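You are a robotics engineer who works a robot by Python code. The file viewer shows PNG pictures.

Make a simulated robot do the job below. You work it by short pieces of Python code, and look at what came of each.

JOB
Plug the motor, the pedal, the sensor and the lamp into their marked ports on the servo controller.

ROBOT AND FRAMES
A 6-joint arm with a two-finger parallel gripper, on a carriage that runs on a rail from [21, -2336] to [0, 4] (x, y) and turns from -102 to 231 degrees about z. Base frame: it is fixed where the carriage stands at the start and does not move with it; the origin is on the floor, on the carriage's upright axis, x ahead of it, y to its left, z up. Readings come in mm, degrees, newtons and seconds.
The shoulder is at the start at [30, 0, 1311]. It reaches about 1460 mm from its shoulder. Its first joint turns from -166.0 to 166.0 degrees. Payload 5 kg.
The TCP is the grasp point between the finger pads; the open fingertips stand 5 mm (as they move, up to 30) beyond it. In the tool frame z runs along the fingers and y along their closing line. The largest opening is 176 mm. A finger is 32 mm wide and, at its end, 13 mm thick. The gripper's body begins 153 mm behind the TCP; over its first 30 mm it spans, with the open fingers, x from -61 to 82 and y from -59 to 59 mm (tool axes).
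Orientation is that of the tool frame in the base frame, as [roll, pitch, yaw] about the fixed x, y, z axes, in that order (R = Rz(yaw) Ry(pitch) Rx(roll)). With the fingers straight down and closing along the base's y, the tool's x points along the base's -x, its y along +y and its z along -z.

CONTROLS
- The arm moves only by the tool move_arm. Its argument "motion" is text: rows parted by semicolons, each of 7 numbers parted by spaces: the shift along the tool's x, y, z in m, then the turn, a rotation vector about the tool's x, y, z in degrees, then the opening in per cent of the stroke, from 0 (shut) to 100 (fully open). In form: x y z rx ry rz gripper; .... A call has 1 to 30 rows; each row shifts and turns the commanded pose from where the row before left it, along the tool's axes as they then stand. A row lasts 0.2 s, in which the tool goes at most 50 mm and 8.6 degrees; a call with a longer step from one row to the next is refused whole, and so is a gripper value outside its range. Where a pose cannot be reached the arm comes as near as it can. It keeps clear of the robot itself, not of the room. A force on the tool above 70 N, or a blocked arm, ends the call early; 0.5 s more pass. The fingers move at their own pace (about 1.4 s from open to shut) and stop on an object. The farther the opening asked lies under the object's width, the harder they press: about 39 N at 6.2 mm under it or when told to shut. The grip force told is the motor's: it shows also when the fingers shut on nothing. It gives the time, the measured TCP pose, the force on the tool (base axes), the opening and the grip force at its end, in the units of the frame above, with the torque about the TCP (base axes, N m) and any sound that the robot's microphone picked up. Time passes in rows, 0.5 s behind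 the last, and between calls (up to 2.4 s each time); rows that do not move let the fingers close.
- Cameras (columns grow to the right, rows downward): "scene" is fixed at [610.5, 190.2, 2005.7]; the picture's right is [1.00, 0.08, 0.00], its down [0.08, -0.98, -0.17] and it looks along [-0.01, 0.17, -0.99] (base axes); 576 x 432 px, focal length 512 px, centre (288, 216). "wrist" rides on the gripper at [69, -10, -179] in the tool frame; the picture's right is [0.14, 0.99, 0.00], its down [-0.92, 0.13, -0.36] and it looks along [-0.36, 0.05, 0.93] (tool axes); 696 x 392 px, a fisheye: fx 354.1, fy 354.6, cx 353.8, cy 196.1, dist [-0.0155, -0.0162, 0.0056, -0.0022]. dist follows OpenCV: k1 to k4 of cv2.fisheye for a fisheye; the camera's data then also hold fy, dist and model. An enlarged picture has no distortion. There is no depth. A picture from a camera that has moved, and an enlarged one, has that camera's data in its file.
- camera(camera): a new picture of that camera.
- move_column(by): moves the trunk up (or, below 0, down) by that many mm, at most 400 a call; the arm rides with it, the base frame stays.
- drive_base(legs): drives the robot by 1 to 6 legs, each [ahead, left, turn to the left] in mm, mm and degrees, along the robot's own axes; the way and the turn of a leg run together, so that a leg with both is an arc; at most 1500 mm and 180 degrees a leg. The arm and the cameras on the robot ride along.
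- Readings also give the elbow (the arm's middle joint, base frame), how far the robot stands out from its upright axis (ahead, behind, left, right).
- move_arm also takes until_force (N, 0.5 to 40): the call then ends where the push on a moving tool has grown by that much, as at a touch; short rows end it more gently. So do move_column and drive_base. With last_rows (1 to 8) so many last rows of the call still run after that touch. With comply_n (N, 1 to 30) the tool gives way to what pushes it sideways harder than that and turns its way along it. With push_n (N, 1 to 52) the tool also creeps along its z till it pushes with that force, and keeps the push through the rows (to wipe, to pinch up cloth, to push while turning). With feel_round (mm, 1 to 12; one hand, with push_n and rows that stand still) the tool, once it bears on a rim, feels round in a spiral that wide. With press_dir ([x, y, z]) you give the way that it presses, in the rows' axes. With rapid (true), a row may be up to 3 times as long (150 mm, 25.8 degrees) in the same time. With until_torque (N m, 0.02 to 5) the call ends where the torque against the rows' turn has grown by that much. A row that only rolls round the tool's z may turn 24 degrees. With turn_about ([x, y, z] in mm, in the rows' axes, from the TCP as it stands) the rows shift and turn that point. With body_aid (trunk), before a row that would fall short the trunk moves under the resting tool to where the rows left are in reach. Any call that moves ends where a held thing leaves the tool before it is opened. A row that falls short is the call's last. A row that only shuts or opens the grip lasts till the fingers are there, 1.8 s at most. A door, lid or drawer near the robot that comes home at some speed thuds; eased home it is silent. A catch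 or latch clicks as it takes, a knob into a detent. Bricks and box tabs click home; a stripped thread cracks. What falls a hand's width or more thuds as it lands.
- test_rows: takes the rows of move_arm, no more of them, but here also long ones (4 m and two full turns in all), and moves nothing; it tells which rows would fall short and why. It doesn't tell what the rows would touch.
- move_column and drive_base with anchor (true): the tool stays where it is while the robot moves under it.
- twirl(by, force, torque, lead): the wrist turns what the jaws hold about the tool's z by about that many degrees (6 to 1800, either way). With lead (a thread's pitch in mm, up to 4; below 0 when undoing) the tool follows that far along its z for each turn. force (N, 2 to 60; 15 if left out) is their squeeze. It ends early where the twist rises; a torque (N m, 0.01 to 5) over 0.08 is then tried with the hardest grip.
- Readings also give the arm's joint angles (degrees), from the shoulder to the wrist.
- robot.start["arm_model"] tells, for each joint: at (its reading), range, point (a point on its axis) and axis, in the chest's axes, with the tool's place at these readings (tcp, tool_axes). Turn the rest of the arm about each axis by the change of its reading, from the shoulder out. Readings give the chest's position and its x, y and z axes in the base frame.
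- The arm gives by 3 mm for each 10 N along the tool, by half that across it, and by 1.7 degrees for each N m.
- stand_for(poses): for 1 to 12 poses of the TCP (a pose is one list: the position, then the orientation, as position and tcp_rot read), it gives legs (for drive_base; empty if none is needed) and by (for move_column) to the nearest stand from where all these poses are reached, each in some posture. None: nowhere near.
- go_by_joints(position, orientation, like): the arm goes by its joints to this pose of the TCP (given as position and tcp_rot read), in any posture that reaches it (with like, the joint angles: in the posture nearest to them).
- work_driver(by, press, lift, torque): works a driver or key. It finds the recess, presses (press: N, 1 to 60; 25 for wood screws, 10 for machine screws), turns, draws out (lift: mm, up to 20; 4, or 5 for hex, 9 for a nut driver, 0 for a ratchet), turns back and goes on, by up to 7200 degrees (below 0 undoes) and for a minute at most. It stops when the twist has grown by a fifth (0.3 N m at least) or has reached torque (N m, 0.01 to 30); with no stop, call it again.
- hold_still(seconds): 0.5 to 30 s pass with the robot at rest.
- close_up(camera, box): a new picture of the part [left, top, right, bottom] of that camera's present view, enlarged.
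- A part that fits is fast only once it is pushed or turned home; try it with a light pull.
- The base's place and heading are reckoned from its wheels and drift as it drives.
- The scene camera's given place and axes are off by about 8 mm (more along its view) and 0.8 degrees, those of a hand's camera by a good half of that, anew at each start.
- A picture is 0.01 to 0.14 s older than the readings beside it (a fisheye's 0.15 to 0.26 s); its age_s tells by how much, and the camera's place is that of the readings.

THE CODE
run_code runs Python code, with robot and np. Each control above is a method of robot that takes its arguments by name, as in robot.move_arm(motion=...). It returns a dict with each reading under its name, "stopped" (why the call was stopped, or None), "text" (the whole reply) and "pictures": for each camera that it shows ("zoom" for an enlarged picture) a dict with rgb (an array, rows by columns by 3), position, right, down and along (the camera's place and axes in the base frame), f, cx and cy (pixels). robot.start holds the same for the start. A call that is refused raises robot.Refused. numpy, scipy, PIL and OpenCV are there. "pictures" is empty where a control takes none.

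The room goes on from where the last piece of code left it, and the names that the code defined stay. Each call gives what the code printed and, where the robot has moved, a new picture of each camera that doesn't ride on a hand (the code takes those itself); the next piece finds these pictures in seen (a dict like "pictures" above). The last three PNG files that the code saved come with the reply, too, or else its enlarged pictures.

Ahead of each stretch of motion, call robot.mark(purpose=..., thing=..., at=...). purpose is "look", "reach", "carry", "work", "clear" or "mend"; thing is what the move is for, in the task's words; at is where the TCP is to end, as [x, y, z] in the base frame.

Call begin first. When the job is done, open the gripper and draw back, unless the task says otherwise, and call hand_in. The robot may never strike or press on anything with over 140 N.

Request:
begin()

```text
The code runs in /workdir/runs/start0.
time: 0.0
position: [150.6, 621.4, 1075.9]
tcp_rot: [179.9, 0.0, 180.0]
contact_force: [0.5, 1.1, 0.3]
wrist_torque: [0.01, -0.03, -0.02]
grip_width: 176.0
finger_force: 0.0
joint angles: [-79.0, 34.4, 0.0, 122.0, 0.0, 23.6, 79.0]
elbow: [106.1, 395.4, 1820.8]
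trunk travel left (down, up): [-278.0, 72.0]
robot x, y, heading: [1.1, 0.4, 0.1]
stands out: [247.0, 247.0, 742.0, 2567.0]
chest position: [1.1, 0.1, 1311.9]
chest axes: [[1.0, 0.0, 0.0], [0.0, 1.0, 0.0], [0.0, 0.0, 1.0]]
at 0 s; pictures: scene
```

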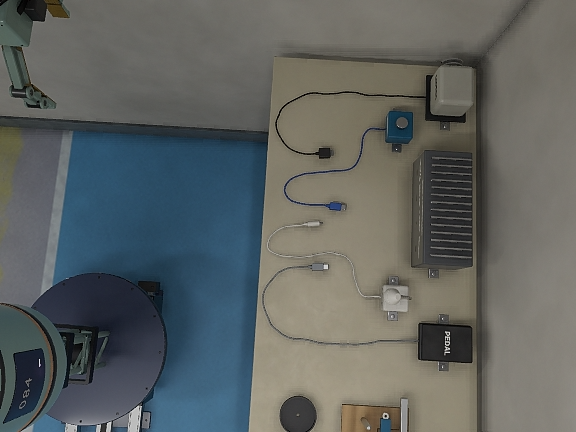

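```python
import numpy as np, cv2
from PIL import Image
print(robot.start.keys())
print(robot.start['arm_model'])
print(robot.start['text'])
r=robot.camera(camera='wrist')
print(r['text'])
p=r['pictures']['wrist']
print({k:v for k,v in p.items() if k!='rgb'})
Image.fromarray(p['rgb']).save('w0.png')
z=robot.close_up(camera='scene',box=[250,40,490,220])
Image.fromarray(z['pictures']['zoom']['rgb']).save('z0.png')
print({k:v for k,v in z['pictures']['zoom'].items() if k!='rgb'}, z['pictures']['zoom']['rgb'].shape)
z=robot.close_up(camera='scene',box=[250,200,490,380])
Image.fromarray(z['pictures']['zoom']['rgb']).save('z1.png')
```

```text
dict_keys(['stopped', 'text', 'time', 'position', 'tcp_rot', 'contact_force', 'wrist_torque', 'grip_width', 'finger_force', 'joint angles', 'elbow', 'trunk travel left (down, up)', 'robot x, y, heading', 'stands out', 'chest position', 'chest axes', 'pictures', 'arm_model'])
{'at': [-79.03, 34.41, 0.0, 122.0, 0.0, 23.58, 79.02], 'range': [[-164.0, 164.0], [-84.0, 118.0], [0.0, 0.0], [2.0, 147.0], [-164.0, 164.0], [-115.0, 115.0], [-172.0, 172.0]], 'point': [[30.0, 0.0, -178.0], [30.0, 0.0, 0.0], [51.0, 108.1, 160.8], [107.0, 396.8, 510.5], [126.3, 496.5, 390.6], [150.7, 622.1, 97.4], [150.7, 622.2, 27.4]], 'axis': [[0.0, 0.0, -1.0], [-0.9817, 0.1904, 0.0], [0.0, 0.0, 0.0], [-0.9817, 0.1904, 0.0], [0.0762, 0.3929, -0.9164], [-0.9817, 0.1904, 0.0], [0.0, 0.0003, -1.0]], 'slides': [False, False, False, False, False, False, False], 'tcp': [150.7, 622.2, -235.6], 'tool_axes': [[-1.0, -0.0001, 0.0], [-0.0001, 1.0, 0.0003], [0.0, 0.0003, -1.0]]}
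time: 0.0
position: [150.6, 621.4, 1075.9]
tcp_rot: [179.9, 0.0, 180.0]
contact_force: [0.5, 1.1, 0.3]
wrist_torque: [0.01, -0.03, -0.02]
grip_width: 176.0
finger_force: 0.0
joint angles: [-79.0, 34.4, 0.0, 122.0, 0.0, 23.6, 79.0]
elbow: [106.1, 395.4, 1820.8]
trunk travel left (down, up): [-278.0, 72.0]
robot x, y, heading: [1.1, 0.4, 0.1]
stands out: [247.0, 247.0, 742.0, 2567.0]
chest position: [1.1, 0.1, 1311.9]
chest axes: [[1.0, 0.0, 0.0], [0.0, 1.0, 0.0], [0.0, 0.0, 1.0]]
taken
{'position': array([  81. ,  612.2, 1254.9]), 'right': array([-1.390e-01,  9.903e-01,  2.000e-04]), 'down': array([0.9223, 0.1294, 0.364 ]), 'along': array([ 0.3604,  0.0508, -0.9314]), 'f': 354.1, 'cx': 353.8, 'cy': 196.1, 'fy': 354.6, 'dist': array([-0.0155, -0.0162,  0.0056, -0.0022]), 'model': 'fisheye', 'age_s': 0.235}
{'position': array([ 610.5,  190.2, 2005.7]), 'right': array([0.9971, 0.0763, 0.    ]), 'down': array([ 0.0752, -0.9827, -0.169 ]), 'along': array([-0.0129,  0.1685, -0.9856]), 'f': 1227.6, 'cx': 91.2, 'cy': 422.4, 'age_s': 0.039} (432, 576, 3)
at 0 s; pictures: w0.png, z0.png, z1.png
```

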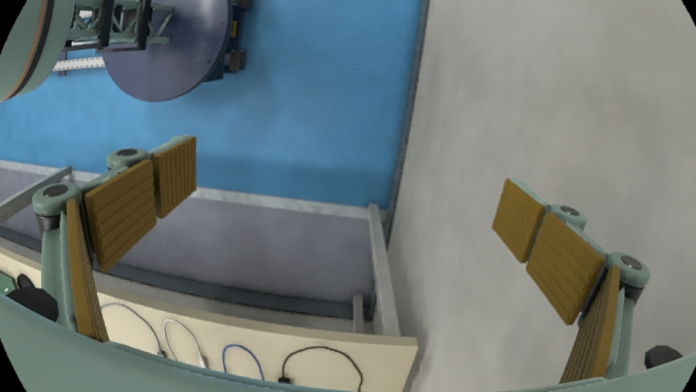

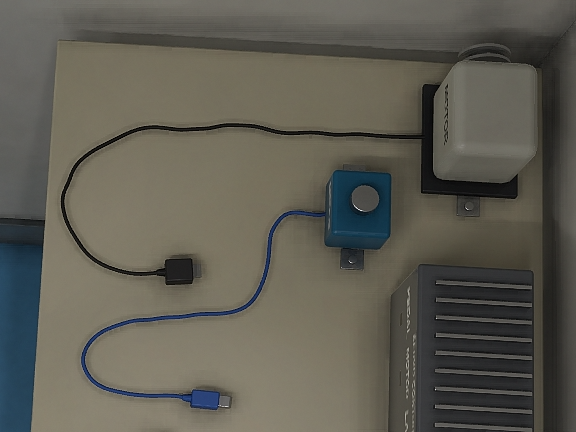

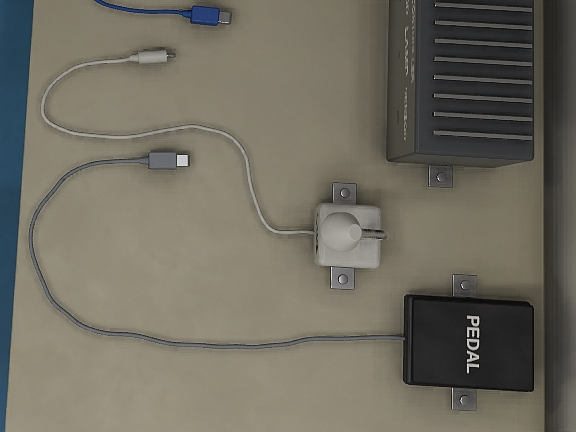

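```python
def zoom(cam,box,name):
    z=robot.close_up(camera=cam,box=box)['pictures']['zoom']
    Image.fromarray(z['rgb']).save(name); return z
za=zoom('scene',[290,140,386,212],'z0.png')
zb=zoom('scene',[280,208,376,280],'z1.png')
zc=zoom('scene',[370,145,540,280],'z2.png')
```

```text
at 0 s; pictures: z0.png, z1.png, z2.png
```

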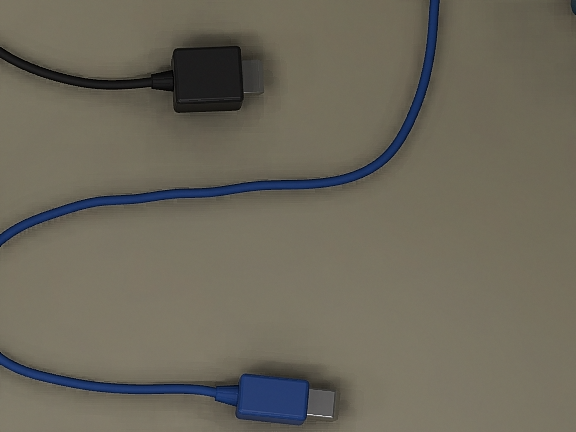

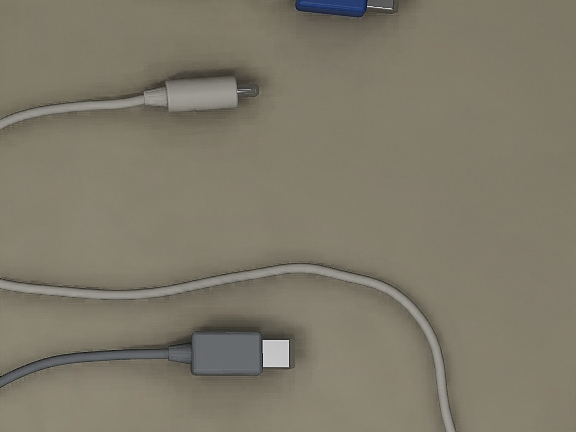

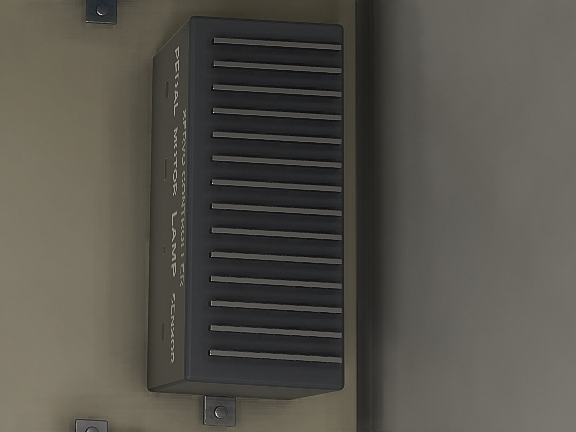

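```python
zc=zoom('scene',[385,150,465,210],'z0.png')
zd=zoom('scene',[385,205,465,275],'z1.png')
zw=zoom('wrist',[130,300,430,392],'z2.png')
print({k:v for k,v in zw.items() if k!='rgb'}, zw['rgb'].shape)
```

```text
{'position': array([  81. ,  612.2, 1254.9]), 'right': array([-1.390e-01,  9.903e-01,  2.000e-04]), 'down': array([0.9223, 0.1294, 0.364 ]), 'along': array([ 0.3604,  0.0508, -0.9314]), 'f': 625.4, 'cx': 541.4, 'cy': 15.2, 'age_s': 0.235} (696, 696, 3)
at 0 s; pictures: z0.png, z1.png, z2.png
```

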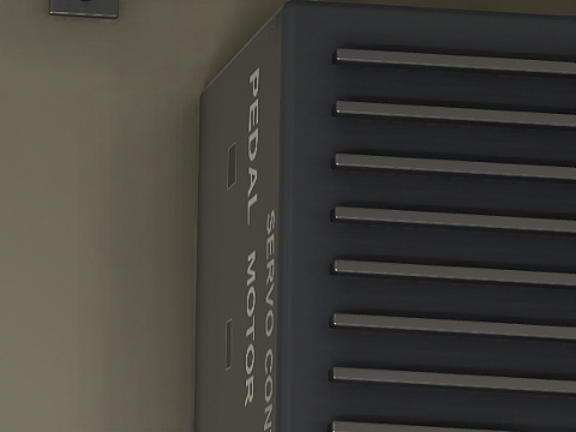

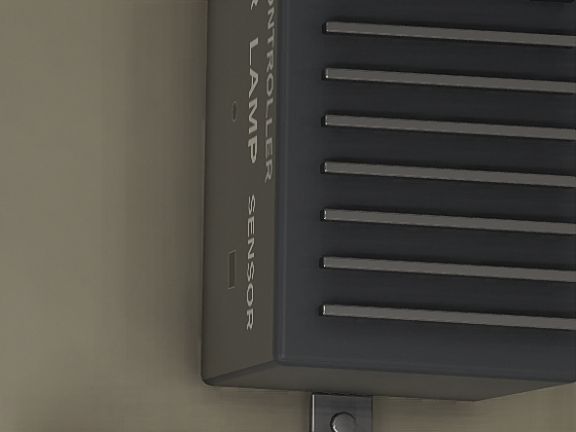

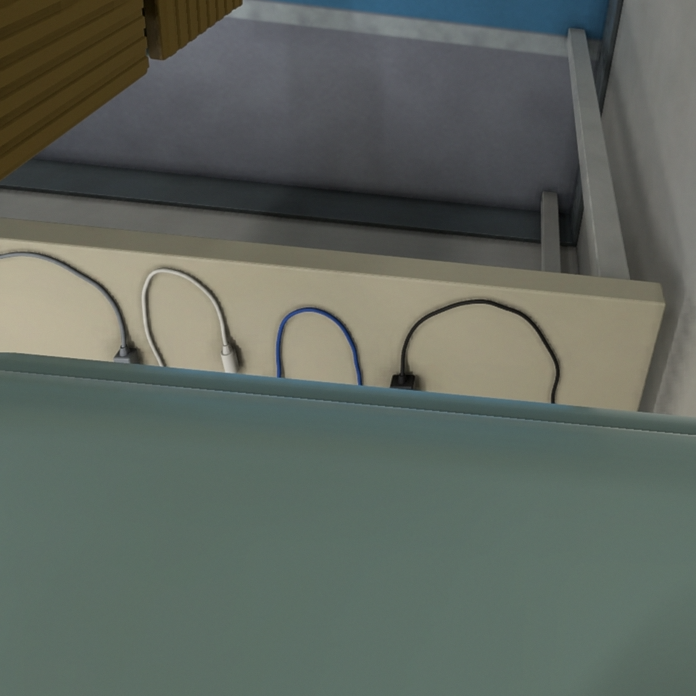

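```python
from scipy.spatial.transform import Rotation as Rot
np.set_printoptions(precision=2,suppress=True,linewidth=150)
def ray(p,u,v):
    if p.get('model')=='fisheye':
        K=np.array([[p['f'],0,p['cx']],[0,p['fy'],p['cy']],[0,0,1.]])
        x,y=cv2.fisheye.undistortPoints(np.array([[[u,v]]],float),K,np.array(p['dist'],float))[0,0]
    else:
        x=(u-p['cx'])/p['f']; y=(v-p['cy'])/p.get('fy',p['f'])
    d=x*np.array(p['right'])+y*np.array(p['down'])+np.array(p['along'])
    return np.array(p['position'],float), d/np.linalg.norm(d)
def proj(p,X):
    X=np.atleast_2d(np.array(X,float))-p['position']
    c=np.stack([X@p['right'],X@p['down'],X@p['along']],1)
    if p.get('model')=='fisheye':
        r=np.hypot(c[:,0],c[:,1]); th=np.arctan2(r,c[:,2]); k=p['dist']
        td=th*(1+k[0]*th**2+k[1]*th**4+k[2]*th**6+k[3]*th**8)
        s=td/np.maximum(r,1e-9)
        return np.stack([p['f']*c[:,0]*s+p['cx'],p['fy']*c[:,1]*s+p['cy']],1)
    return np.stack([p['f']*c[:,0]/c[:,2]+p['cx'],p.get('fy',p['f'])*c[:,1]/c[:,2]+p['cy']],1)
def onz(p,u,v,z):
    o,d=ray(p,u,v); return o+d*(z-o[2])/d[2]
def onplane(p,u,v,P,n):
    o,d=ray(p,u,v); return o+d*((np.array(P)-o)@n)/(d@n)
def tri(*rays):
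    A=np.zeros((3,3));b=np.zeros(3)
    for o,d in rays:
        M=np.eye(3)-np.outer(d,d);A+=M;b+=M@o
    X=np.linalg.solve(A,b)
    return X,[float(np.linalg.norm(np.cross(X-o,d))) for o,d in rays]
S=robot.start['pictures']['scene']
print(tri(ray(S,274.5,57),ray(zw,665,303)))
print(tri(ray(za,173,80),ray(zw,403,377)))
print(tri(ray(zb,167,96),ray(zw,229,351)))
print(tri(ray(zb,191,353),ray(zw,126,356)))
```

```text
(array([529.72, 795.58, 803.6 ]), [2.3839511436940932, 2.38395114369428])
(array([657.53, 554.52, 805.81]), [0.6522333548266489, 0.6522333548266108])
(array([644.3 , 381.8 , 805.49]), [2.277990928329828, 2.2779909283300355])
(array([661.47, 282.15, 807.63]), [3.580717892139416, 3.5807178921395084])
at 0 s; pictures: none, as the robot has not moved
```

```python
T=800
for n,p,pts in [('black',za,[(173,80),(242,78),(263,77)]),('blue',za,[(238,396),(308,402),(335,404)]),('white',zb,[(167,95),(237,92),(259,91)]),('grey',zb,[(191,353),(262,353),(290,353)])]:
    P=[onz(p,u,v,T+8) for u,v in pts]; d=P[2]-P[0]
    print(n,P,np.linalg.norm(P[1]-P[0]),np.linalg.norm(P[2]-P[1]),np.degrees(np.arctan2(d[1],d[0])))
a=onz(zc,201,97,T); b=onz(zd,202,382,T); print(a,b)
d=b-a; n=np.cross(d,[0,0,1]); n/=np.linalg.norm(n); print(n)
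for nm,p,u,v in [('top1',zc,286,3),('top2',zd,277,358),('pedal',zc,231,166),('motor',zc,229,343),('lamp',zd,234,111),('sensor',zd,231,270)]:
    print(nm,onplane(p,u,v,a,n))
for nm,u,v in [('tab corner',274.5,57),('tab',248,431),('tabr',477,66),('tabr2',478,431),('motorbox',428,97),('sensorbox',387,129),('lampbox',381,297),('pedalbox',418,341)]:
    print(nm,onz(S,u,v,T))
```

```text
black [array([657.66, 554.5 , 808.  ]), array([685.43, 557.47, 808.  ]), array([693.87, 558.54, 808.  ])] 27.93125584193376 8.511068481677983 6.353568816726287
blue [array([692.01, 426.65, 808.  ]), array([719.88, 426.35, 808.  ]), array([730.62, 426.36, 808.  ])] 27.872893827430335 10.738078495595536 -0.4286508730220679
white [array([643.12, 379.77, 808.  ]), array([670.6 , 383.08, 808.  ]), array([679.24, 384.14, 808.  ])] 27.68252497928524 8.703418574981566 6.894215730121399
grey [array([659.53, 279.09, 808.  ]), array([687.09, 281.2 , 808.  ]), array([697.96, 282.03, 808.  ])] 27.6415936869991 10.900910186422264 4.375854892701149
[888.04 548.89 800.  ] [892.53 297.34 800.  ]
[-1.   -0.02  0.  ]
top1 [888.05 548.42 909.12]
top2 [892.52 297.89 909.65]
pedal [888.67 513.67 843.04]
motor [889.72 454.61 844.23]
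lamp [890.78 395.25 842.92]
sensor [891.84 335.73 842.33]
tab corner [529.62 800.06 800.  ]
tab [542.87 -95.67 800.  ]
tabr [1040.05  814.76  800.  ]
tabr2 [1054.48  -56.52  800.  ]
motorbox [919.5 722.8 800. ]
sensorbox [821.3  631.74 800.  ]
lampbox [825.23 222.06 800.  ]
pedalbox [914.47 128.84 800.  ]
at 0 s; pictures: none, as the robot has not moved
```

```python
z=zoom('scene',[0,0,150,115],'z0.png')
zl=zoom('wrist',[20,120,240,350],'z1.png')
zr=zoom('wrist',[470,160,690,390],'z2.png')
```

```text
at 0 s; pictures: z0.png, z1.png, z2.png
```

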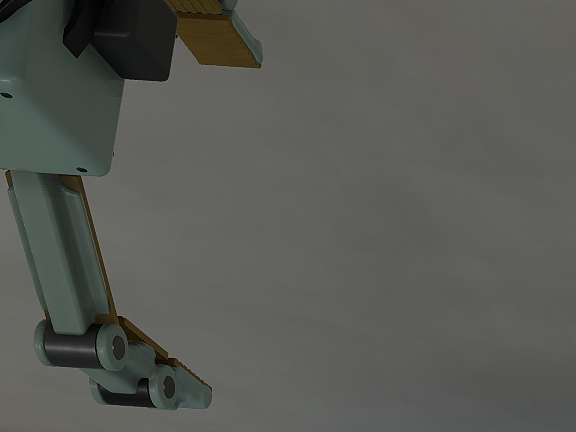

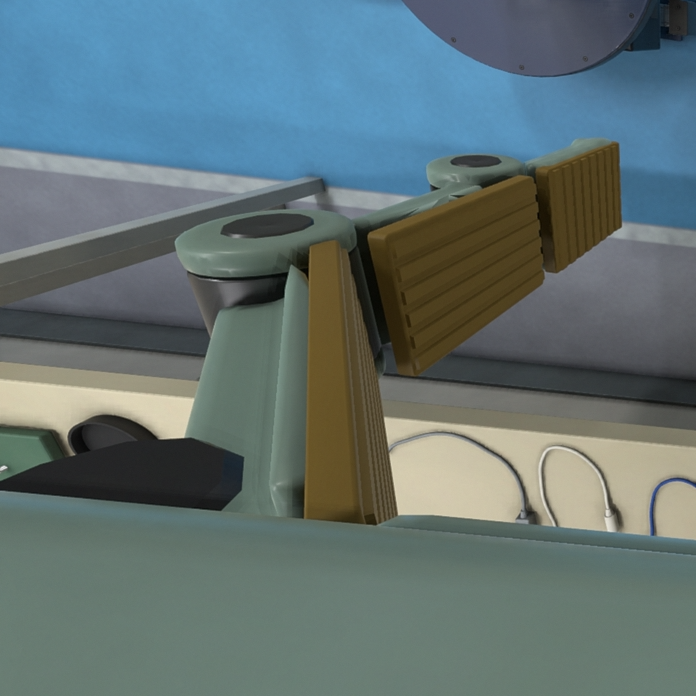

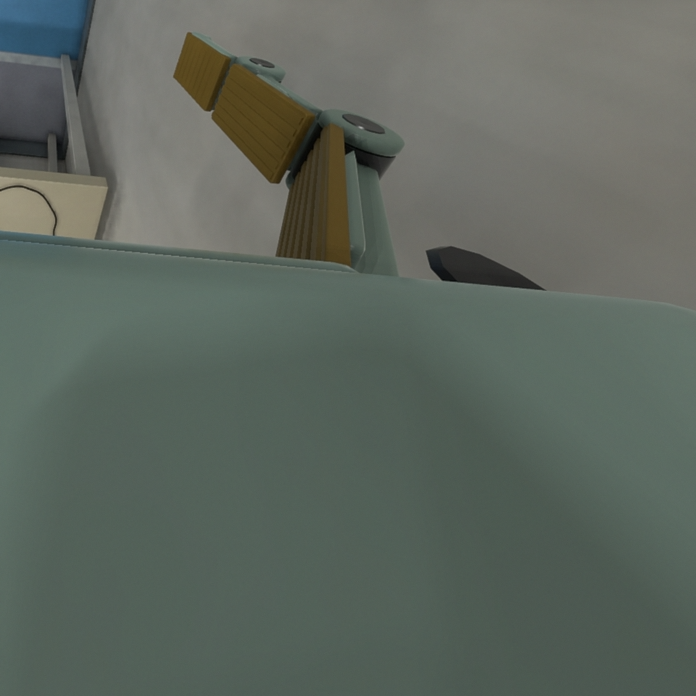

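```python
from scipy.spatial.transform import Slerp
state={'r':robot.start}
def RM(rpy): return Rot.from_euler('xyz',rpy,degrees=True).as_matrix()
def pose(r=None):
    r=r or state['r']; return np.array(r['position'],float), RM(r['tcp_rot'])
R0=np.diag([-1.,1,-1])
def ori(yaw=0,tilt=0,roll=0):
    # yaw about z, tilt: fingers lean toward +x (hand back), roll about the plug's axis
    return Rot.from_euler('z',yaw,degrees=True).as_matrix()@Rot.from_euler('x',roll,degrees=True).as_matrix()@Rot.from_euler('y',-tilt,degrees=True).as_matrix()@R0
def rows_from(poses,p0,Rs):
    out=[];p=np.array(p0,float);R=Rs
    for q,Q,g in poses:
        d=R.T@(np.array(q)-p)/1000; w=Rot.from_matrix(R.T@Q).as_rotvec(degrees=True)
        out.append('%.6f %.6f %.6f %.4f %.4f %.4f %.2f'%(*d,*w,g)); p=np.array(q,float);R=Q
    return '; '.join(out)
def path(way,p0,Rs,g0,vmax=42,wmax=7,nmin=3):
    # way: list of (p,R,g); rounded corners, eased ends
    P=[np.array(p0,float)]+[np.array(w[0],float) for w in way]; Q=[Rs]+[w[1] for w in way]; G=[g0]+[w[2] for w in way]
    c=[0]
    for i in range(1,len(P)):
        c.append(c[-1]+max(np.linalg.norm(P[i]-P[i-1])/vmax,np.degrees(Rot.from_matrix(Q[i-1].T@Q[i]).magnitude())/wmax,1e-3))
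    c=np.array(c); n=max(nmin,int(np.ceil(c[-1]+2)))
    v=np.minimum(1,np.minimum(np.arange(1,n+1),np.arange(n,0,-1))/3.); s=np.cumsum(v)/v.sum()*c[-1]; s[-1]=c[-1]
    sl=Slerp(c,Rot.from_matrix(Q)); P=np.array(P); out=[]
    for k,t in enumerate(s):
        h=min(0.5,t,c[-1]-t); tt=np.linspace(t-h,t+h,7)
        q=np.array([np.interp(tt,c,P[:,j]).mean() for j in range(3)])
        out.append((q,sl(min(t,c[-1])).as_matrix(),float(np.interp(t,c,G))))
    return out
def show(r):
    print({k:r.get(k) for k in ['time','position','tcp_rot','contact_force','wrist_torque','grip_width','finger_force','stopped']})
state['g']=100
def go(way,test=False,vmax=42,wmax=7,nmin=3,start=None,**kw):
    p,R=start or pose(); ps=path(way,p,R,state['g'],vmax,wmax,nmin); m=rows_from(ps,p,R)
    if test: return robot.test_rows(motion=m)['text']
    r=robot.move_arm(motion=m,**kw); state['r']=r; state['g']=way[-1][2]; state['cmd']=(np.array(way[-1][0],float),way[-1][1]); show(r); return r
shots={}
def shot(name,save=True):
    r=robot.camera(camera='wrist'); p=r['pictures']['wrist']; p['tcp']=pose(); shots[name]=p
    if save: Image.fromarray(p['rgb']).save(name+'.png')
    return p
def zat(name,X,half=30,cam='wrist',save=True):
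    base=state['w'] if cam=='wrist' else S
    u,v=proj(base,X)[0]
    z=robot.close_up(camera=cam,box=[float(u-half),float(v-half),float(u+half),float(v+half)])['pictures']['zoom']; z['tcp']=pose(); shots[name]=z
    if save: Image.fromarray(z['rgb']).save(name+'.png')
    return z
p0,Rs=pose()
for z_,u,v,y in [(zl,620,143,-88),(zl,621,228,-88),(zr,190,33,88),(zr,173,76,88)]:
    X=onplane(z_,u,v,p0+Rs[:,1]*y,Rs[:,1]); print(Rs.T@(X-p0))
print(ori(0,20))
print(go([((570,520,960),ori(0,20),100)],test=True))
```

```text
[ 23.73 -88.    -4.34]
[ -6.73 -88.    -5.89]
[22.09 88.    2.31]
[-10.3   88.     5.97]
[[-0.94  0.    0.34]
 [ 0.    1.    0.  ]
 [-0.34  0.   -0.94]]
every row is in reach
at 0 s; pictures: scene
```

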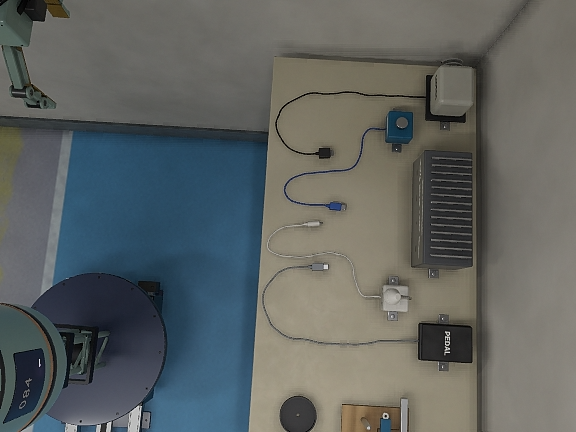

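```python
shots['w0']=p; shots['w0']['tcp']=pose() if False else pose(robot.start)
shots['w0']=robot.camera(camera='wrist')['pictures']['wrist']; shots['w0']['tcp']=pose(robot.start)
shots['w0_l']=zl; shots['w0_r']=zr
robot.mark(purpose='reach',thing="the motor's plug",at=[590,530,940])
r=go([((590,530,940),ori(0,20),100)])
state['w']=shot('wA')
z=zat('A_ports',[890,425,850],75)
z=zat('A_black',[675,556,806],30)
```

```text
{'time': 3.3, 'position': [590.1, 530.8, 939.5], 'tcp_rot': [-179.8, 19.8, 179.9], 'contact_force': [0.1, 0.7, 0.0], 'wrist_torque': [0.02, 0.01, 0.03], 'grip_width': 176.0, 'finger_force': 0.0, 'stopped': None}
at 3 s; pictures: scene, wA.png, A_ports.png, A_black.png
```

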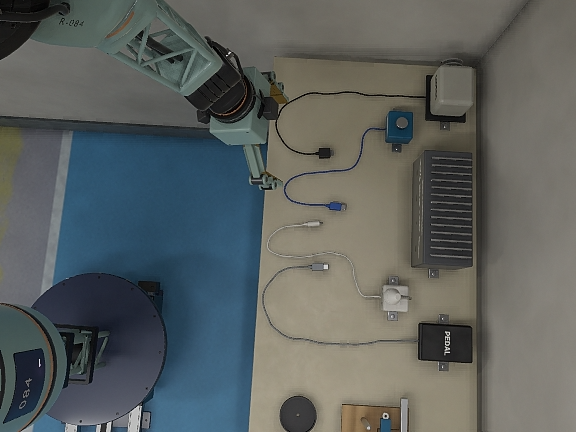

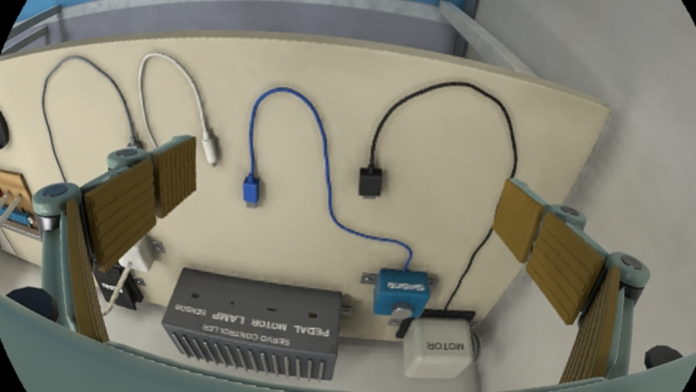

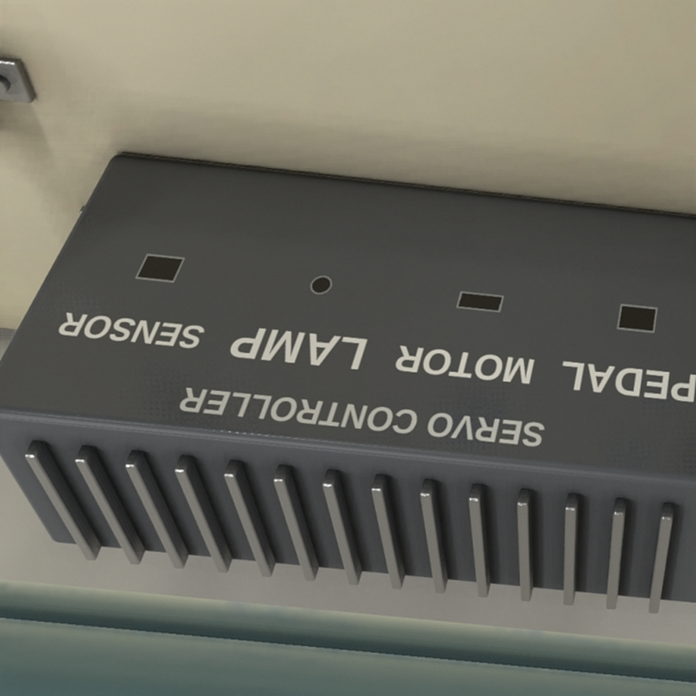

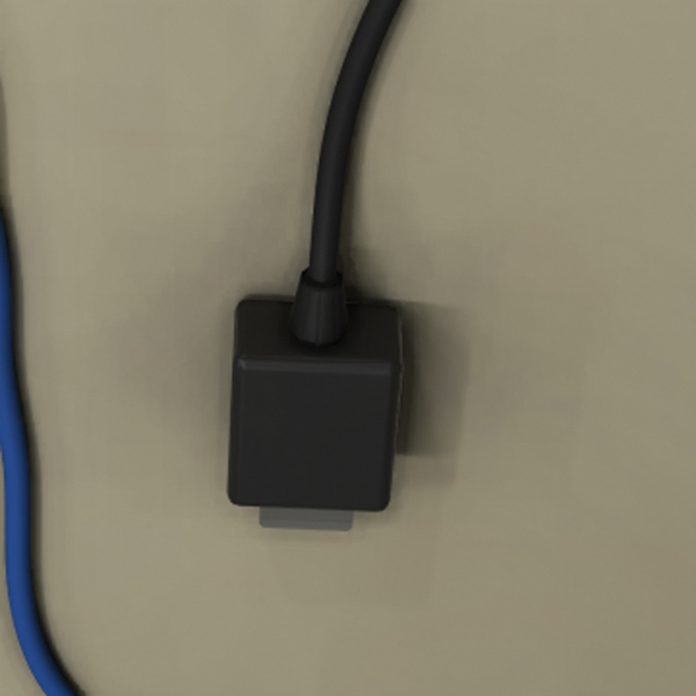

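```python
def montage(names,out,cols=2,size=None,gain=1.0):
    ims=[np.clip(shots[n]['rgb'].astype(float)*gain,0,255).astype(np.uint8) for n in names]
    h=max(i.shape[0] for i in ims);w=max(i.shape[1] for i in ims)
    rows=(len(ims)+cols-1)//cols; M=np.zeros((rows*h,cols*w,3),np.uint8)
    for k,i in enumerate(ims): M[(k//cols)*h:(k//cols)*h+i.shape[0],(k%cols)*w:(k%cols)*w+i.shape[1]]=i
    Image.fromarray(M).save(out)
def zuv(name,u,v,half=30,save=False):
    z=robot.close_up(camera='wrist',box=[float(u-half),float(v-half),float(u+half),float(v+half)])['pictures']['zoom']; z['tcp']=pose(); shots[name]=z
    if save: Image.fromarray(z['rgb']).save(name+'.png')
    return z
for n,u,v in [('A_ps',195,295),('A_pl',232,303),('A_pm',272,310),('A_pp',312,316)]: zuv(n,u,v,16)
montage(['A_ps','A_pl','A_pm','A_pp'],'m0.png',gain=1.8)
zuv('A_blue',251,190,28);zuv('A_white',208,148,28)
montage(['A_blue','A_white'],'m1.png')
```

```text
at 3 s; pictures: m0.png, m1.png
```

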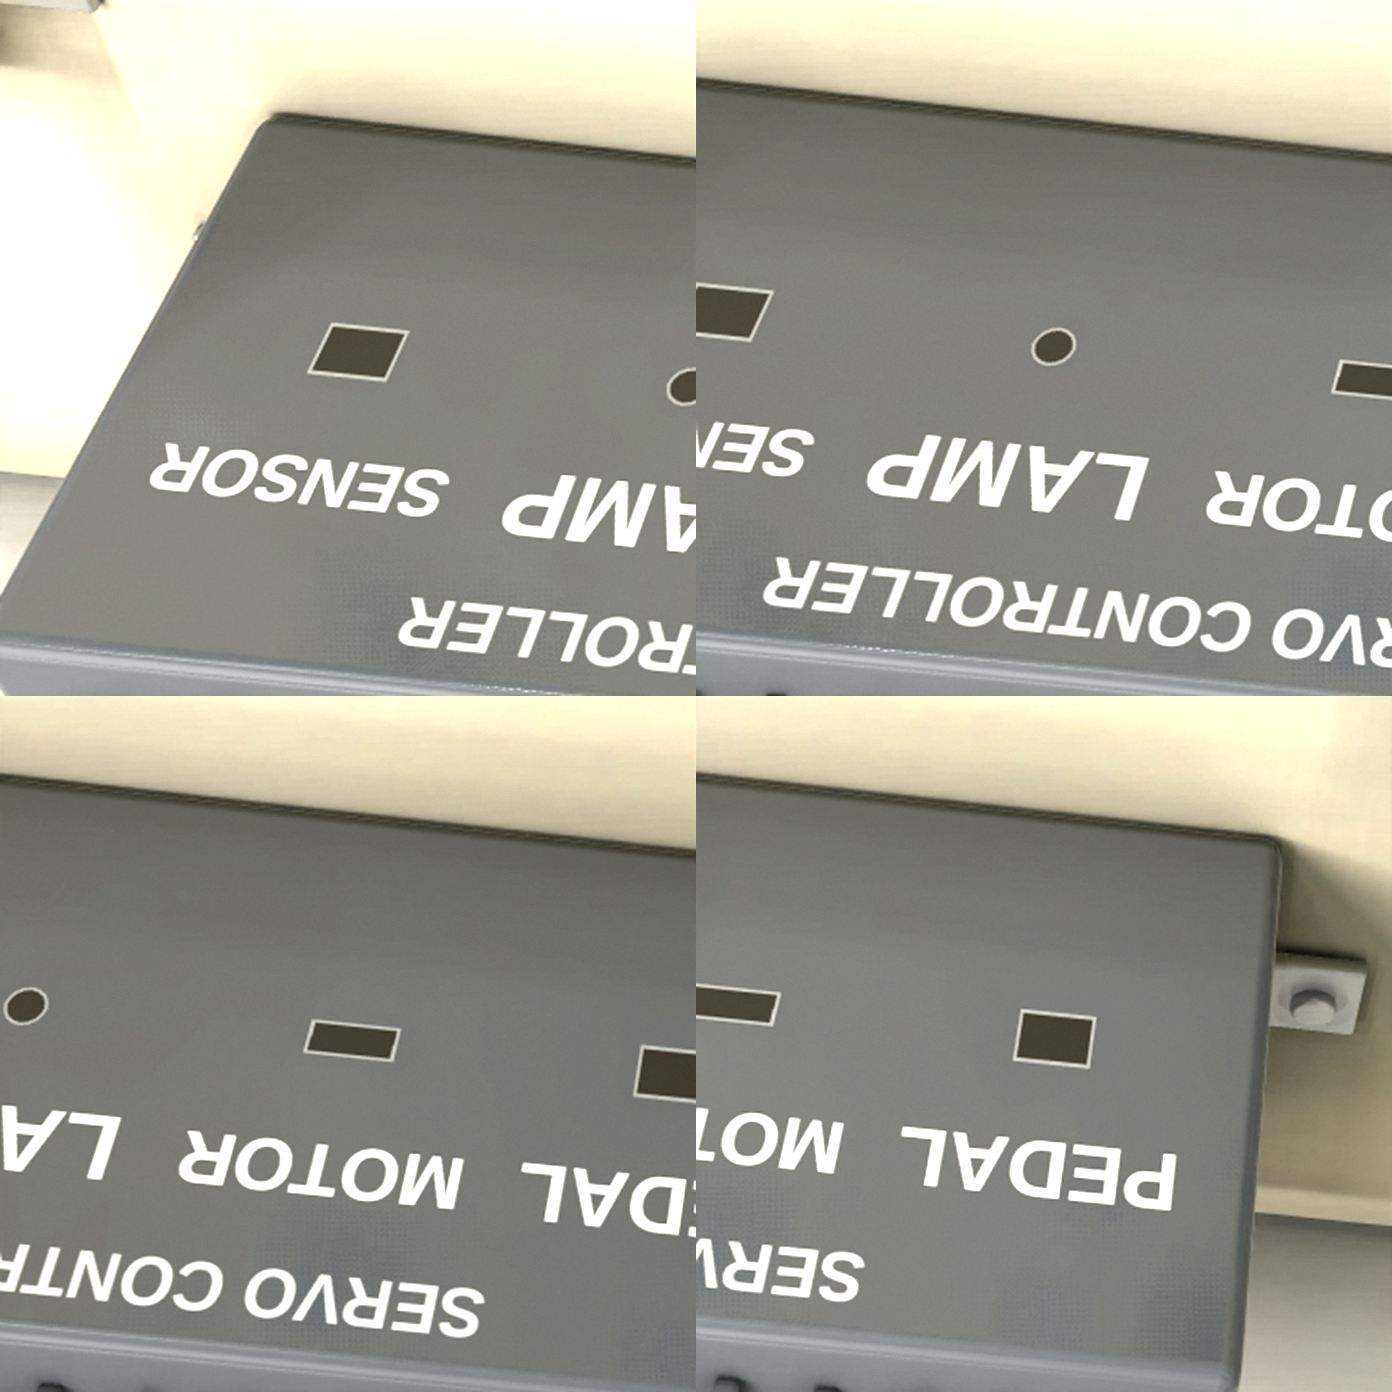

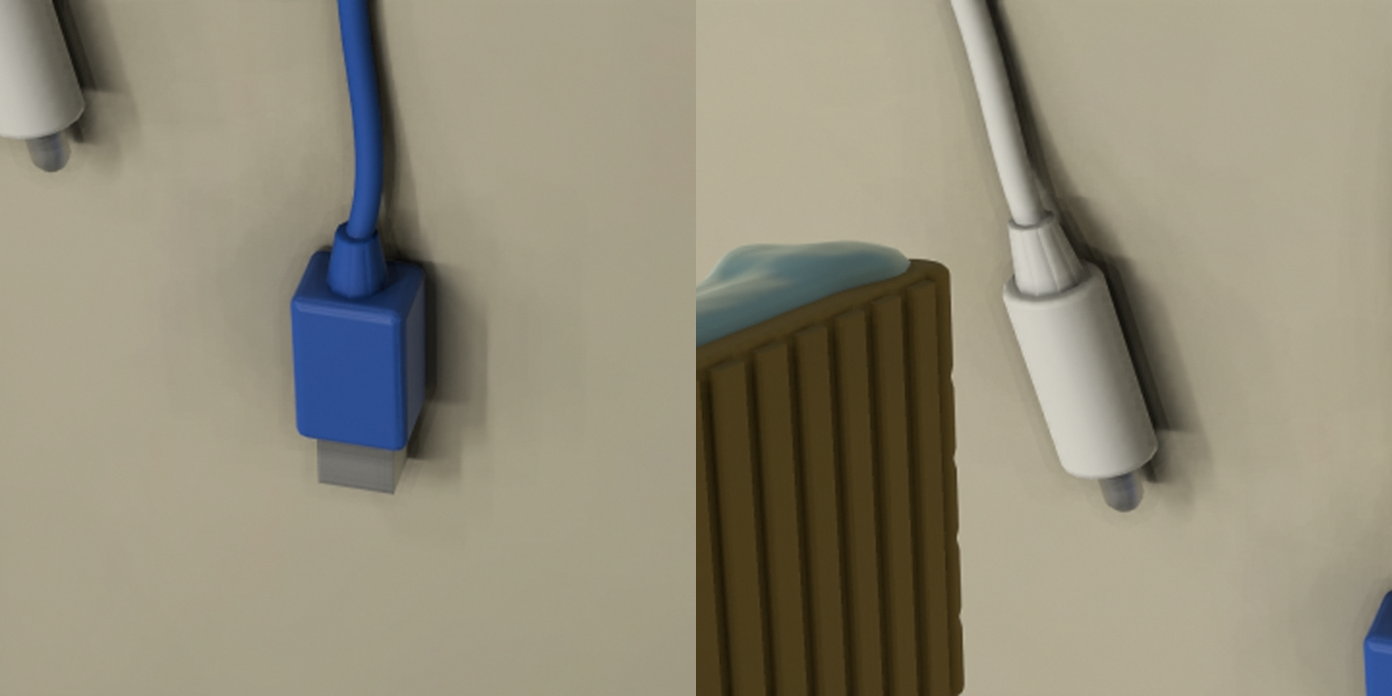

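```python
from scipy import ndimage as ndi
def port_blob(z,uv=None,thr=None):
    g=cv2.GaussianBlur(z['rgb'].astype(float).mean(2),(0,0),0.7)
    u,v=uv if uv is not None else (348,348)
    u,v=int(u),int(v); ins=g[v-3:v+4,u-3:u+4].mean()
    # dark inside up to the bright rim
    ring=g[max(0,v-70):v+70,max(0,u-70):u+70]; out=np.median(ring)
    t=thr or (out+4)
    lab,_=ndi.label(g<t); m=lab==lab[v,u]
    if m.sum()>30000:
        lab,_=ndi.label(g<(ins+out)/2); m=lab==lab[v,u]
    m=ndi.binary_fill_holes(m)
    return m
def port_meas(z,uv,P,n):
    m=port_blob(z,uv); vs,us=np.nonzero(m)
    c=cv2.findContours(m.astype(np.uint8),cv2.RETR_EXTERNAL,cv2.CHAIN_APPROX_NONE)[0][0][:,0]
    X=np.array([onplane(z,a_+.5,b_+.5,P,n) for a_,b_ in c])
    return (us.mean()+.5,vs.mean()+.5),X
faceP=a.copy(); faceN=n.copy() if isinstance(n,np.ndarray) else np.array([-0.9998,-0.0178,0])
obs=[]
for nm,key,uv in [('sensor','A_ps',(358,352)),('lamp','A_pl',(357,346)),('motor','A_pm',(352,344)),('pedal','A_pp',(358,342))]:
    c,X=port_meas(shots[key],uv,faceP,faceN)
    print(nm,c,onplane(shots[key],*c,faceP,faceN),np.percentile(X,95,axis=0)-np.percentile(X,5,axis=0))
    obs.append((key,nm,c))
print({k:v for k,v in shots['A_ps'].items() if k!='rgb'})
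```

```text
sensor (np.float64(358.5205395462906), np.float64(352.13212752912324)) [891.76 339.99 849.24] [ 0.22 12.18  8.34]
lamp (np.float64(357.7024202420242), np.float64(346.74312431243123)) [890.75 396.73 849.34] [0.11 5.91 5.79]
motor (np.float64(352.414273281114), np.float64(344.6566579634465)) [889.74 453.33 849.48] [ 0.25 14.11  5.19]
pedal (np.float64(358.9232633279483), np.float64(342.74103392568657)) [888.74 509.76 849.63] [ 0.22 12.08  8.31]
{'position': array([ 464.2,  520.6, 1084.8]), 'right': array([-0.13,  0.99, -0.05]), 'down': array([0.74, 0.13, 0.65]), 'along': array([ 0.65,  0.05, -0.75]), 'f': 2596.4, 'cx': 1650.0, 'cy': -463.0, 'age_s': 0.23, 'tcp': (array([590.1, 530.8, 939.5]), array([[-0.94,  0.  ,  0.34],
       [ 0.  ,  1.  , -0.  ],
       [-0.34, -0.  , -0.94]]))}
at 3 s; pictures: none, as the robot has not moved
```

```python
zuv('A_fl',176,177,48);zuv('A_fr',519,220,48)
montage(['A_fl','A_fr'],'m0.png',gain=1.5)
def zs(name,u,v,half=24):
    z=robot.close_up(camera='scene',box=[float(u-half*4/3),float(v-half),float(u+half*4/3),float(v+half)])['pictures']['zoom']; shots[name]=z; return z
zs('S_black',326,153,20);zs('S_blue',338,207,20);zs('S_white',314,223,20);zs('S_grey',320,267,20)
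montage(['S_black','S_blue','S_white','S_grey'],'m1.png',gain=1.5)
print(shots['S_black']['f'])
zs('S_p1',417,186,20);zs('S_p2',417,237,20);zs('S_sens',400,132,24);zs('S_corner',285,70,24)
montage(['S_p1','S_p2','S_sens','S_corner'],'m2.png',gain=1.8)
```

```text
5517.4
at 3 s; pictures: m0.png, m1.png, m2.png
```

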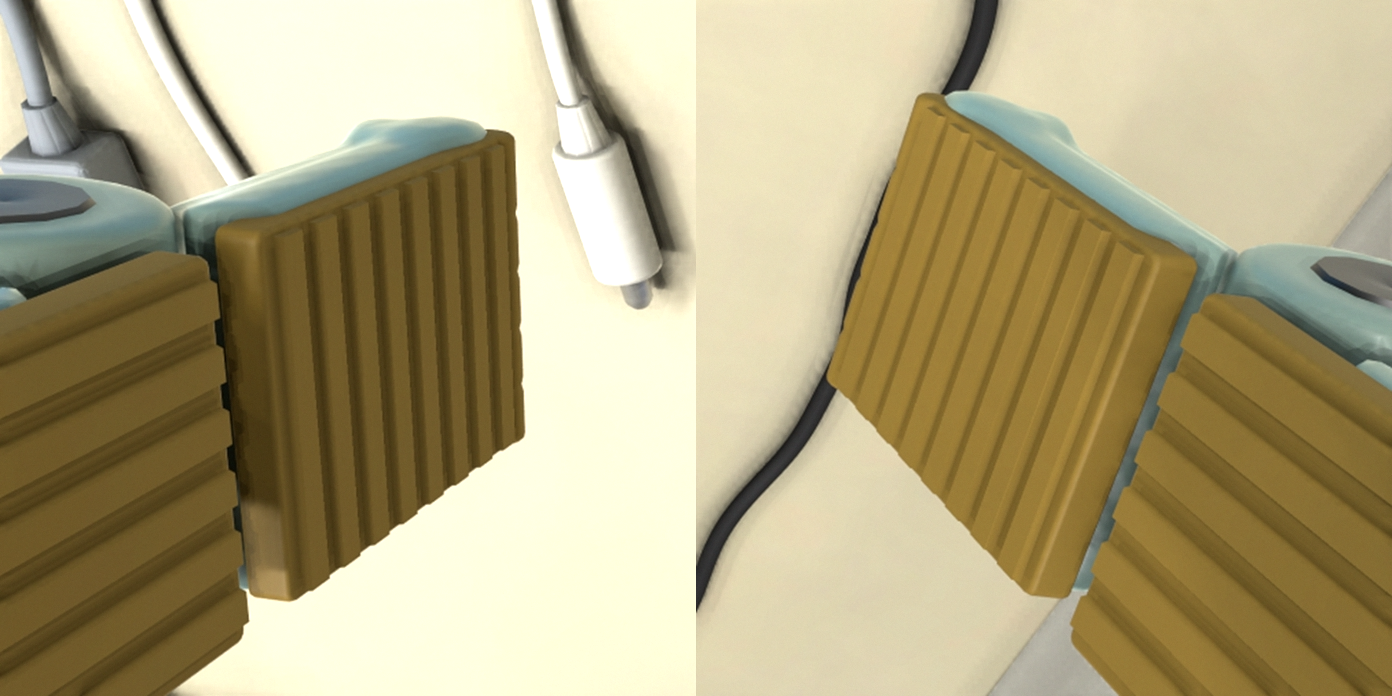

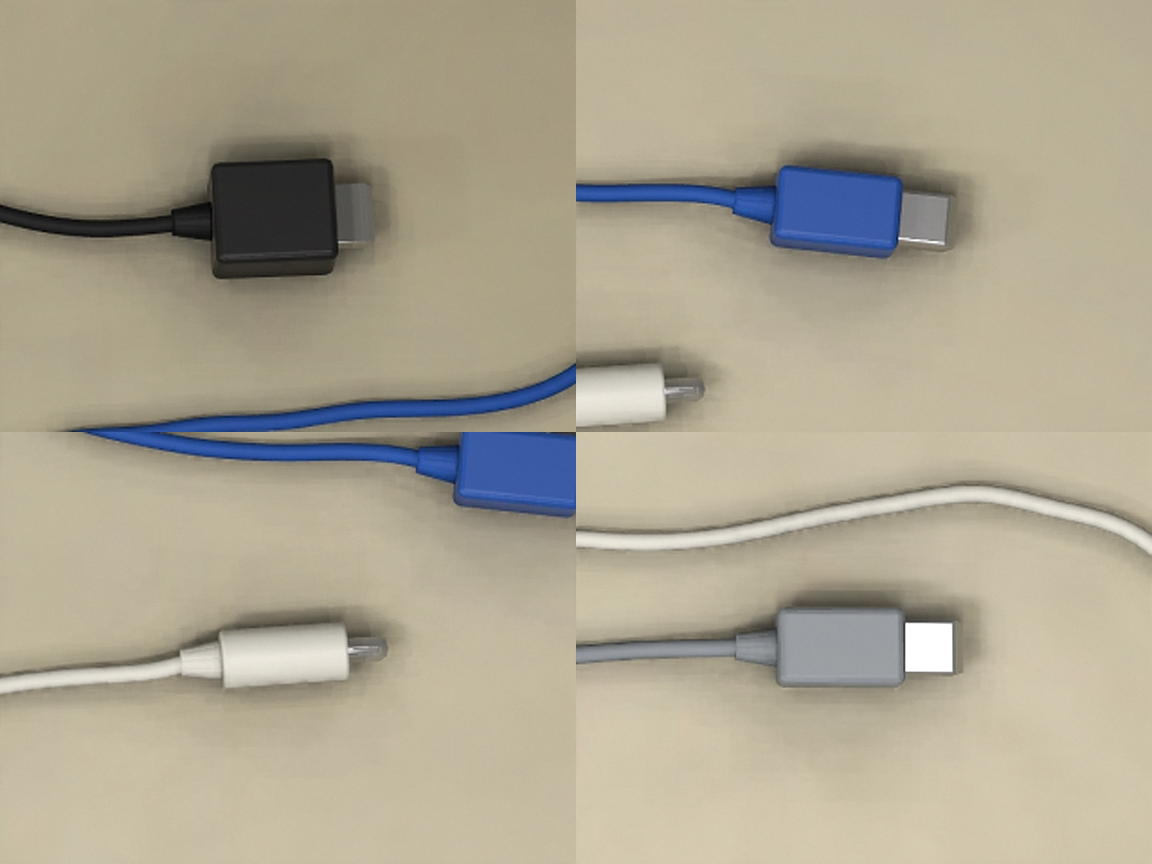

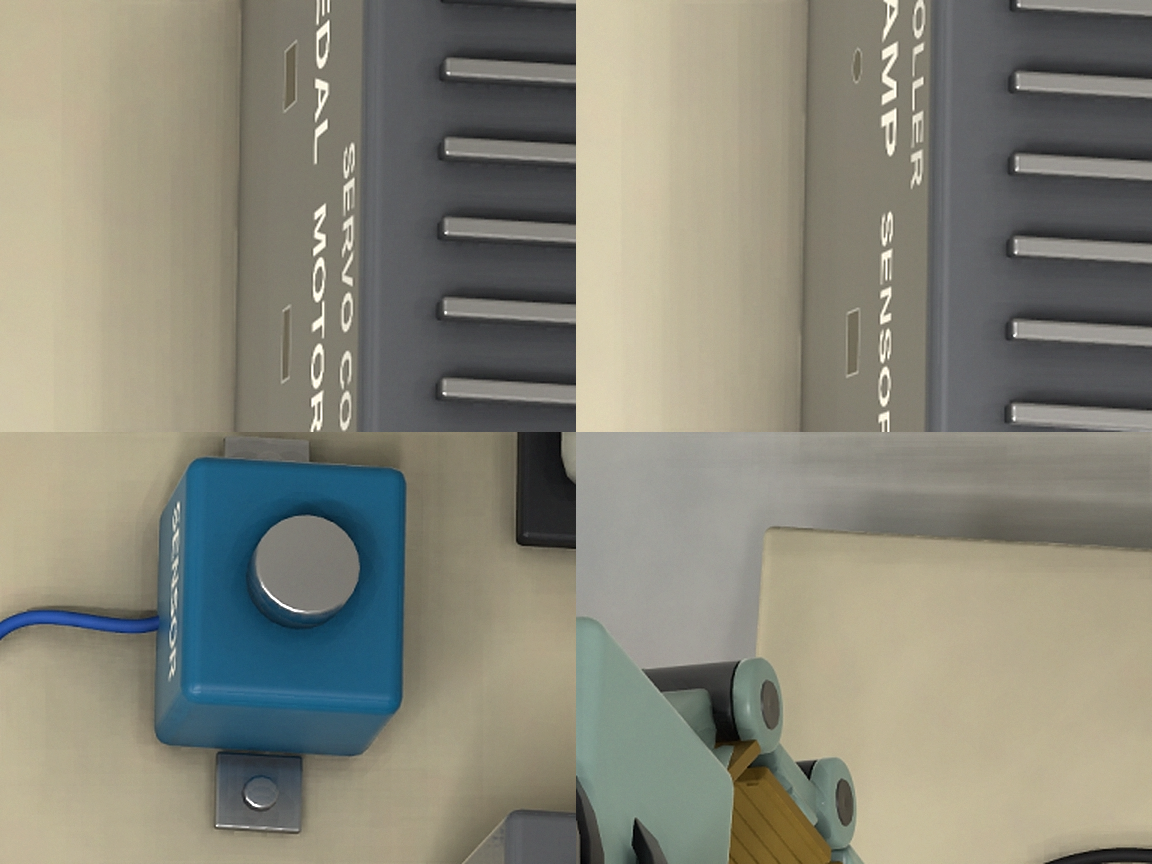

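```python
from scipy.optimize import least_squares
zw['tcp']=pose(robot.start); shots['zw']=zw
OBS=[(k,n_,c,0.7) for k,n_,c in obs]
OBS+=[('S_p1','pedal',(290.5,76.5),1),('S_p1','motor',(286,343.5),1),('S_p2','lamp',(281.5,65.5),1),('S_p2','sensor',(277.3,343),1),
('S_black','k_top',(275.5,210),2),('S_black','k_boot',(173,222),2),('S_blue','b_top',(264,208.5),2),('S_blue','b_boot',(159,201),2),('S_blue','b_c+',(373,196),2),('S_blue','b_c-',(370,247),2),
('S_white','w_boot',(181,231),2),('S_grey','g_boot',(161,216),2),('S_corner','corner',(189,96),3),
('A_black','k_top',(313,434),3),('A_black','k_boot',(322,279),3),('A_blue','b_top',(348,375),3),('A_blue','b_boot',(359,234),3),('A_blue','b_c-',(318,482),2),('A_blue','b_c+',(394,492),2),
('A_white','w_boot',(334,220),3),('A_fl','g_boot',(39,103),3),('wA','corner',(609,108),1.5),('zw','corner',(665,303),2)]
# pads: (shot, sign x, sign y, level, uv)
PAD=[('A_fl',1,-1,0,(513,134)),('A_fl',-1,-1,0,(524,438)),('A_fl',1,-1,1,(263,233)),('A_fl',-1,-1,1,(293,599)),
     ('A_fr',1,1,0,(222,95)),('A_fr',-1,1,0,(132,381)),('A_fr',1,1,1,(461,258)),('A_fr',-1,1,1,(337,595))]
CAL={'w':np.zeros(6),'s':np.zeros(6),'pose':{}}
def pkey(p): return tuple(np.round(p['tcp'][0],1))
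def fix(p,cal=None,use_pose=True):
    cal=cal or CAL
    q={k:v for k,v in p.items()}
    if 'tcp' in p:
        t,R=p['tcp']; c=cal['w']; dR=R@Rot.from_rotvec(c[3:],degrees=True).as_matrix()@R.T; pos=p['position']+R@c[:3]
        e=cal['pose'].get(pkey(p)) if use_pose else None
        if e is not None:
            E=Rot.from_rotvec(e[3:],degrees=True).as_matrix(); pos=t+E@(pos-t)+e[:3]; dR=E@dR
    else:
        c=cal['s']; dR=Rot.from_rotvec(c[3:],degrees=True).as_matrix(); pos=p['position']+c[:3]
    q['position']=pos
    for k in ('right','down','along'): q[k]=dR@p[k]
    return q
PT={}
def ba(verbose=True,sp=0.25,sr=0.06):
    names=sorted({o[1] for o in OBS}); keys=sorted({pkey(shots[o[0]]) for o in OBS if 'tcp' in shots[o[0]]})
    X0=[]
    for nm in names:
        X0.append(PT[nm] if nm in PT else tri(*[ray(fix(shots[o[0]]),*o[2]) for o in OBS if o[1]==nm])[0])
    x0=np.concatenate([CAL['w'],CAL['s'],[16,88,5,16,88,-28],np.zeros(6*len(keys)),np.ravel(X0)])
    def unpack(x):
        cal={'w':x[:6],'s':x[6:12],'pose':{k:x[18+6*i:24+6*i] for i,k in enumerate(keys)}}
        return cal,x[12:18].reshape(2,3),dict(zip(names,x[18+6*len(keys):].reshape(-1,3)))
    def res(x,parts=False):
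        cal,pd,P=unpack(x); cams={}; R_=[]
        for k,nm,uv,s in OBS:
            if k not in cams: cams[k]=fix(shots[k],cal)
            R_.append((proj(cams[k],P[nm])[0]-uv)/s)
        for k,sx,sy,l,uv in PAD:
            t,R=shots[k]['tcp']; R_.append((proj(fix(shots[k],cal,False),t+R@(pd[l]*[sx,sy,1]))[0]-uv)/4)
        if parts: return R_
        R_+=[x[:3]/3.5,x[3:6]/0.4,x[6:9]/[6,6,12],x[9:12]/0.7,(pd[:,0]-15.7)/0.7,(pd[:,1]-88.3)/1.0,[(pd[0,2]-5)/2]]
        for k in keys: R_+=[cal['pose'][k][:3]/sp,cal['pose'][k][3:]/sr]
        return np.concatenate(R_)
    s=least_squares(res,x0,loss='soft_l1',f_scale=2)
    cal,pd,P=unpack(s.x); CAL.update(cal); PT.update(P)
    C=np.linalg.inv(s.jac.T@s.jac); sd=np.sqrt(np.diag(C))
    if verbose:
        print('wrist',cal['w'],sd[:6]);print('scene',cal['s']);print('pads',pd, 'cost',s.cost)
        for i,nm in enumerate(names): print(nm,P[nm],sd[18+6*len(keys)+3*i:][:3])
        rr=res(s.x,True)
        for o,e in zip(OBS+PAD,rr):
            if np.abs(e).max()>1.5: print('res',o,e)
ba()
```

```text
wrist [-6.72  2.38  3.27 -0.31  0.1  -0.09] [0.9  0.93 2.29 0.23 0.26 0.11]
scene [ 2.54  1.   -4.32 -0.07 -1.27 -0.48]
pads [[ 15.86  88.1    3.68]
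 [ 15.7   89.67 -36.36]] cost 7.028620905613361
b_boot [715.87 429.23 787.97] [3.08 1.22 4.15]
b_c+ [763.26 432.99 792.29] [3.51 1.23 4.12]
b_c- [763.1  421.27 792.39] [3.51 1.3  4.11]
b_top [738.76 427.89 793.64] [3.28 1.24 4.1 ]
corner [561.84 810.9  773.08] [2.18 2.55 4.41]
g_boot [681.84 278.27 787.67] [2.86 2.5  4.18]
k_boot [682.17 557.04 788.89] [2.8  0.96 4.27]
k_top [704.86 559.64 795.2 ] [2.98 1.   4.16]
lamp [924.19 394.25 832.78] [5.04 1.62 3.96]
motor [923.6  454.2  832.82] [5.   1.31 3.92]
pedal [923.06 514.11 832.84] [4.97 1.25 3.9 ]
sensor [924.94 334.24 832.67] [5.1  2.07 4.03]
w_boot [665.58 379.48 787.21] [2.65 1.58 4.1 ]
at 3 s; pictures: none, as the robot has not moved
```

```python
def yaw_of(key,p1,p2,z):
    c=fix(shots[key]); A=onz(c,*p1,z);B=onz(c,*p2,z); d=B-A; return np.degrees(np.arctan2(d[1],d[0])),np.linalg.norm(d)
print(yaw_of('S_black',(220,163),(328,159),795),yaw_of('S_black',(222,258),(332,254),794),yaw_of('A_black',(235,365),(228,495),794),yaw_of('A_black',(399,372),(390,500),794))
robot.mark(purpose='reach',thing="the motor's plug",at=[688,558,870])
r=go([((688,558,870),ori(5.5,8),27)],nmin=7)
r=robot.hold_still(seconds=0.5); state['r']=r; show(r)
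state['w']=shot('wB')
zb_=zat('B_black',PT['k_top'],60)
```

```text
(np.float64(6.4848390101134115), np.float64(24.625886009500732)) (np.float64(6.415406087983043), np.float64(25.027299610689337)) (np.float64(5.884639130602029), np.float64(24.215073449417993)) (np.float64(7.511872289500579), np.float64(23.81657809460523))
{'time': 5.2, 'position': [686.7, 557.6, 871.2], 'tcp_rot': [-180.0, 8.0, -174.3], 'contact_force': [0.3, -0.7, 0.0], 'wrist_torque': [0.04, 0.02, -0.03], 'grip_width': 47.0, 'finger_force': 0.0, 'stopped': None}
{'time': 5.7, 'position': [686.9, 557.9, 871.5], 'tcp_rot': [179.8, 8.2, -174.5], 'contact_force': [0.6, -0.3, 1.0], 'wrist_torque': [0.01, -0.01, 0.02], 'grip_width': 47.0, 'finger_force': 0.1, 'stopped': None}
at 6 s; pictures: scene, wB.png, B_black.png
```

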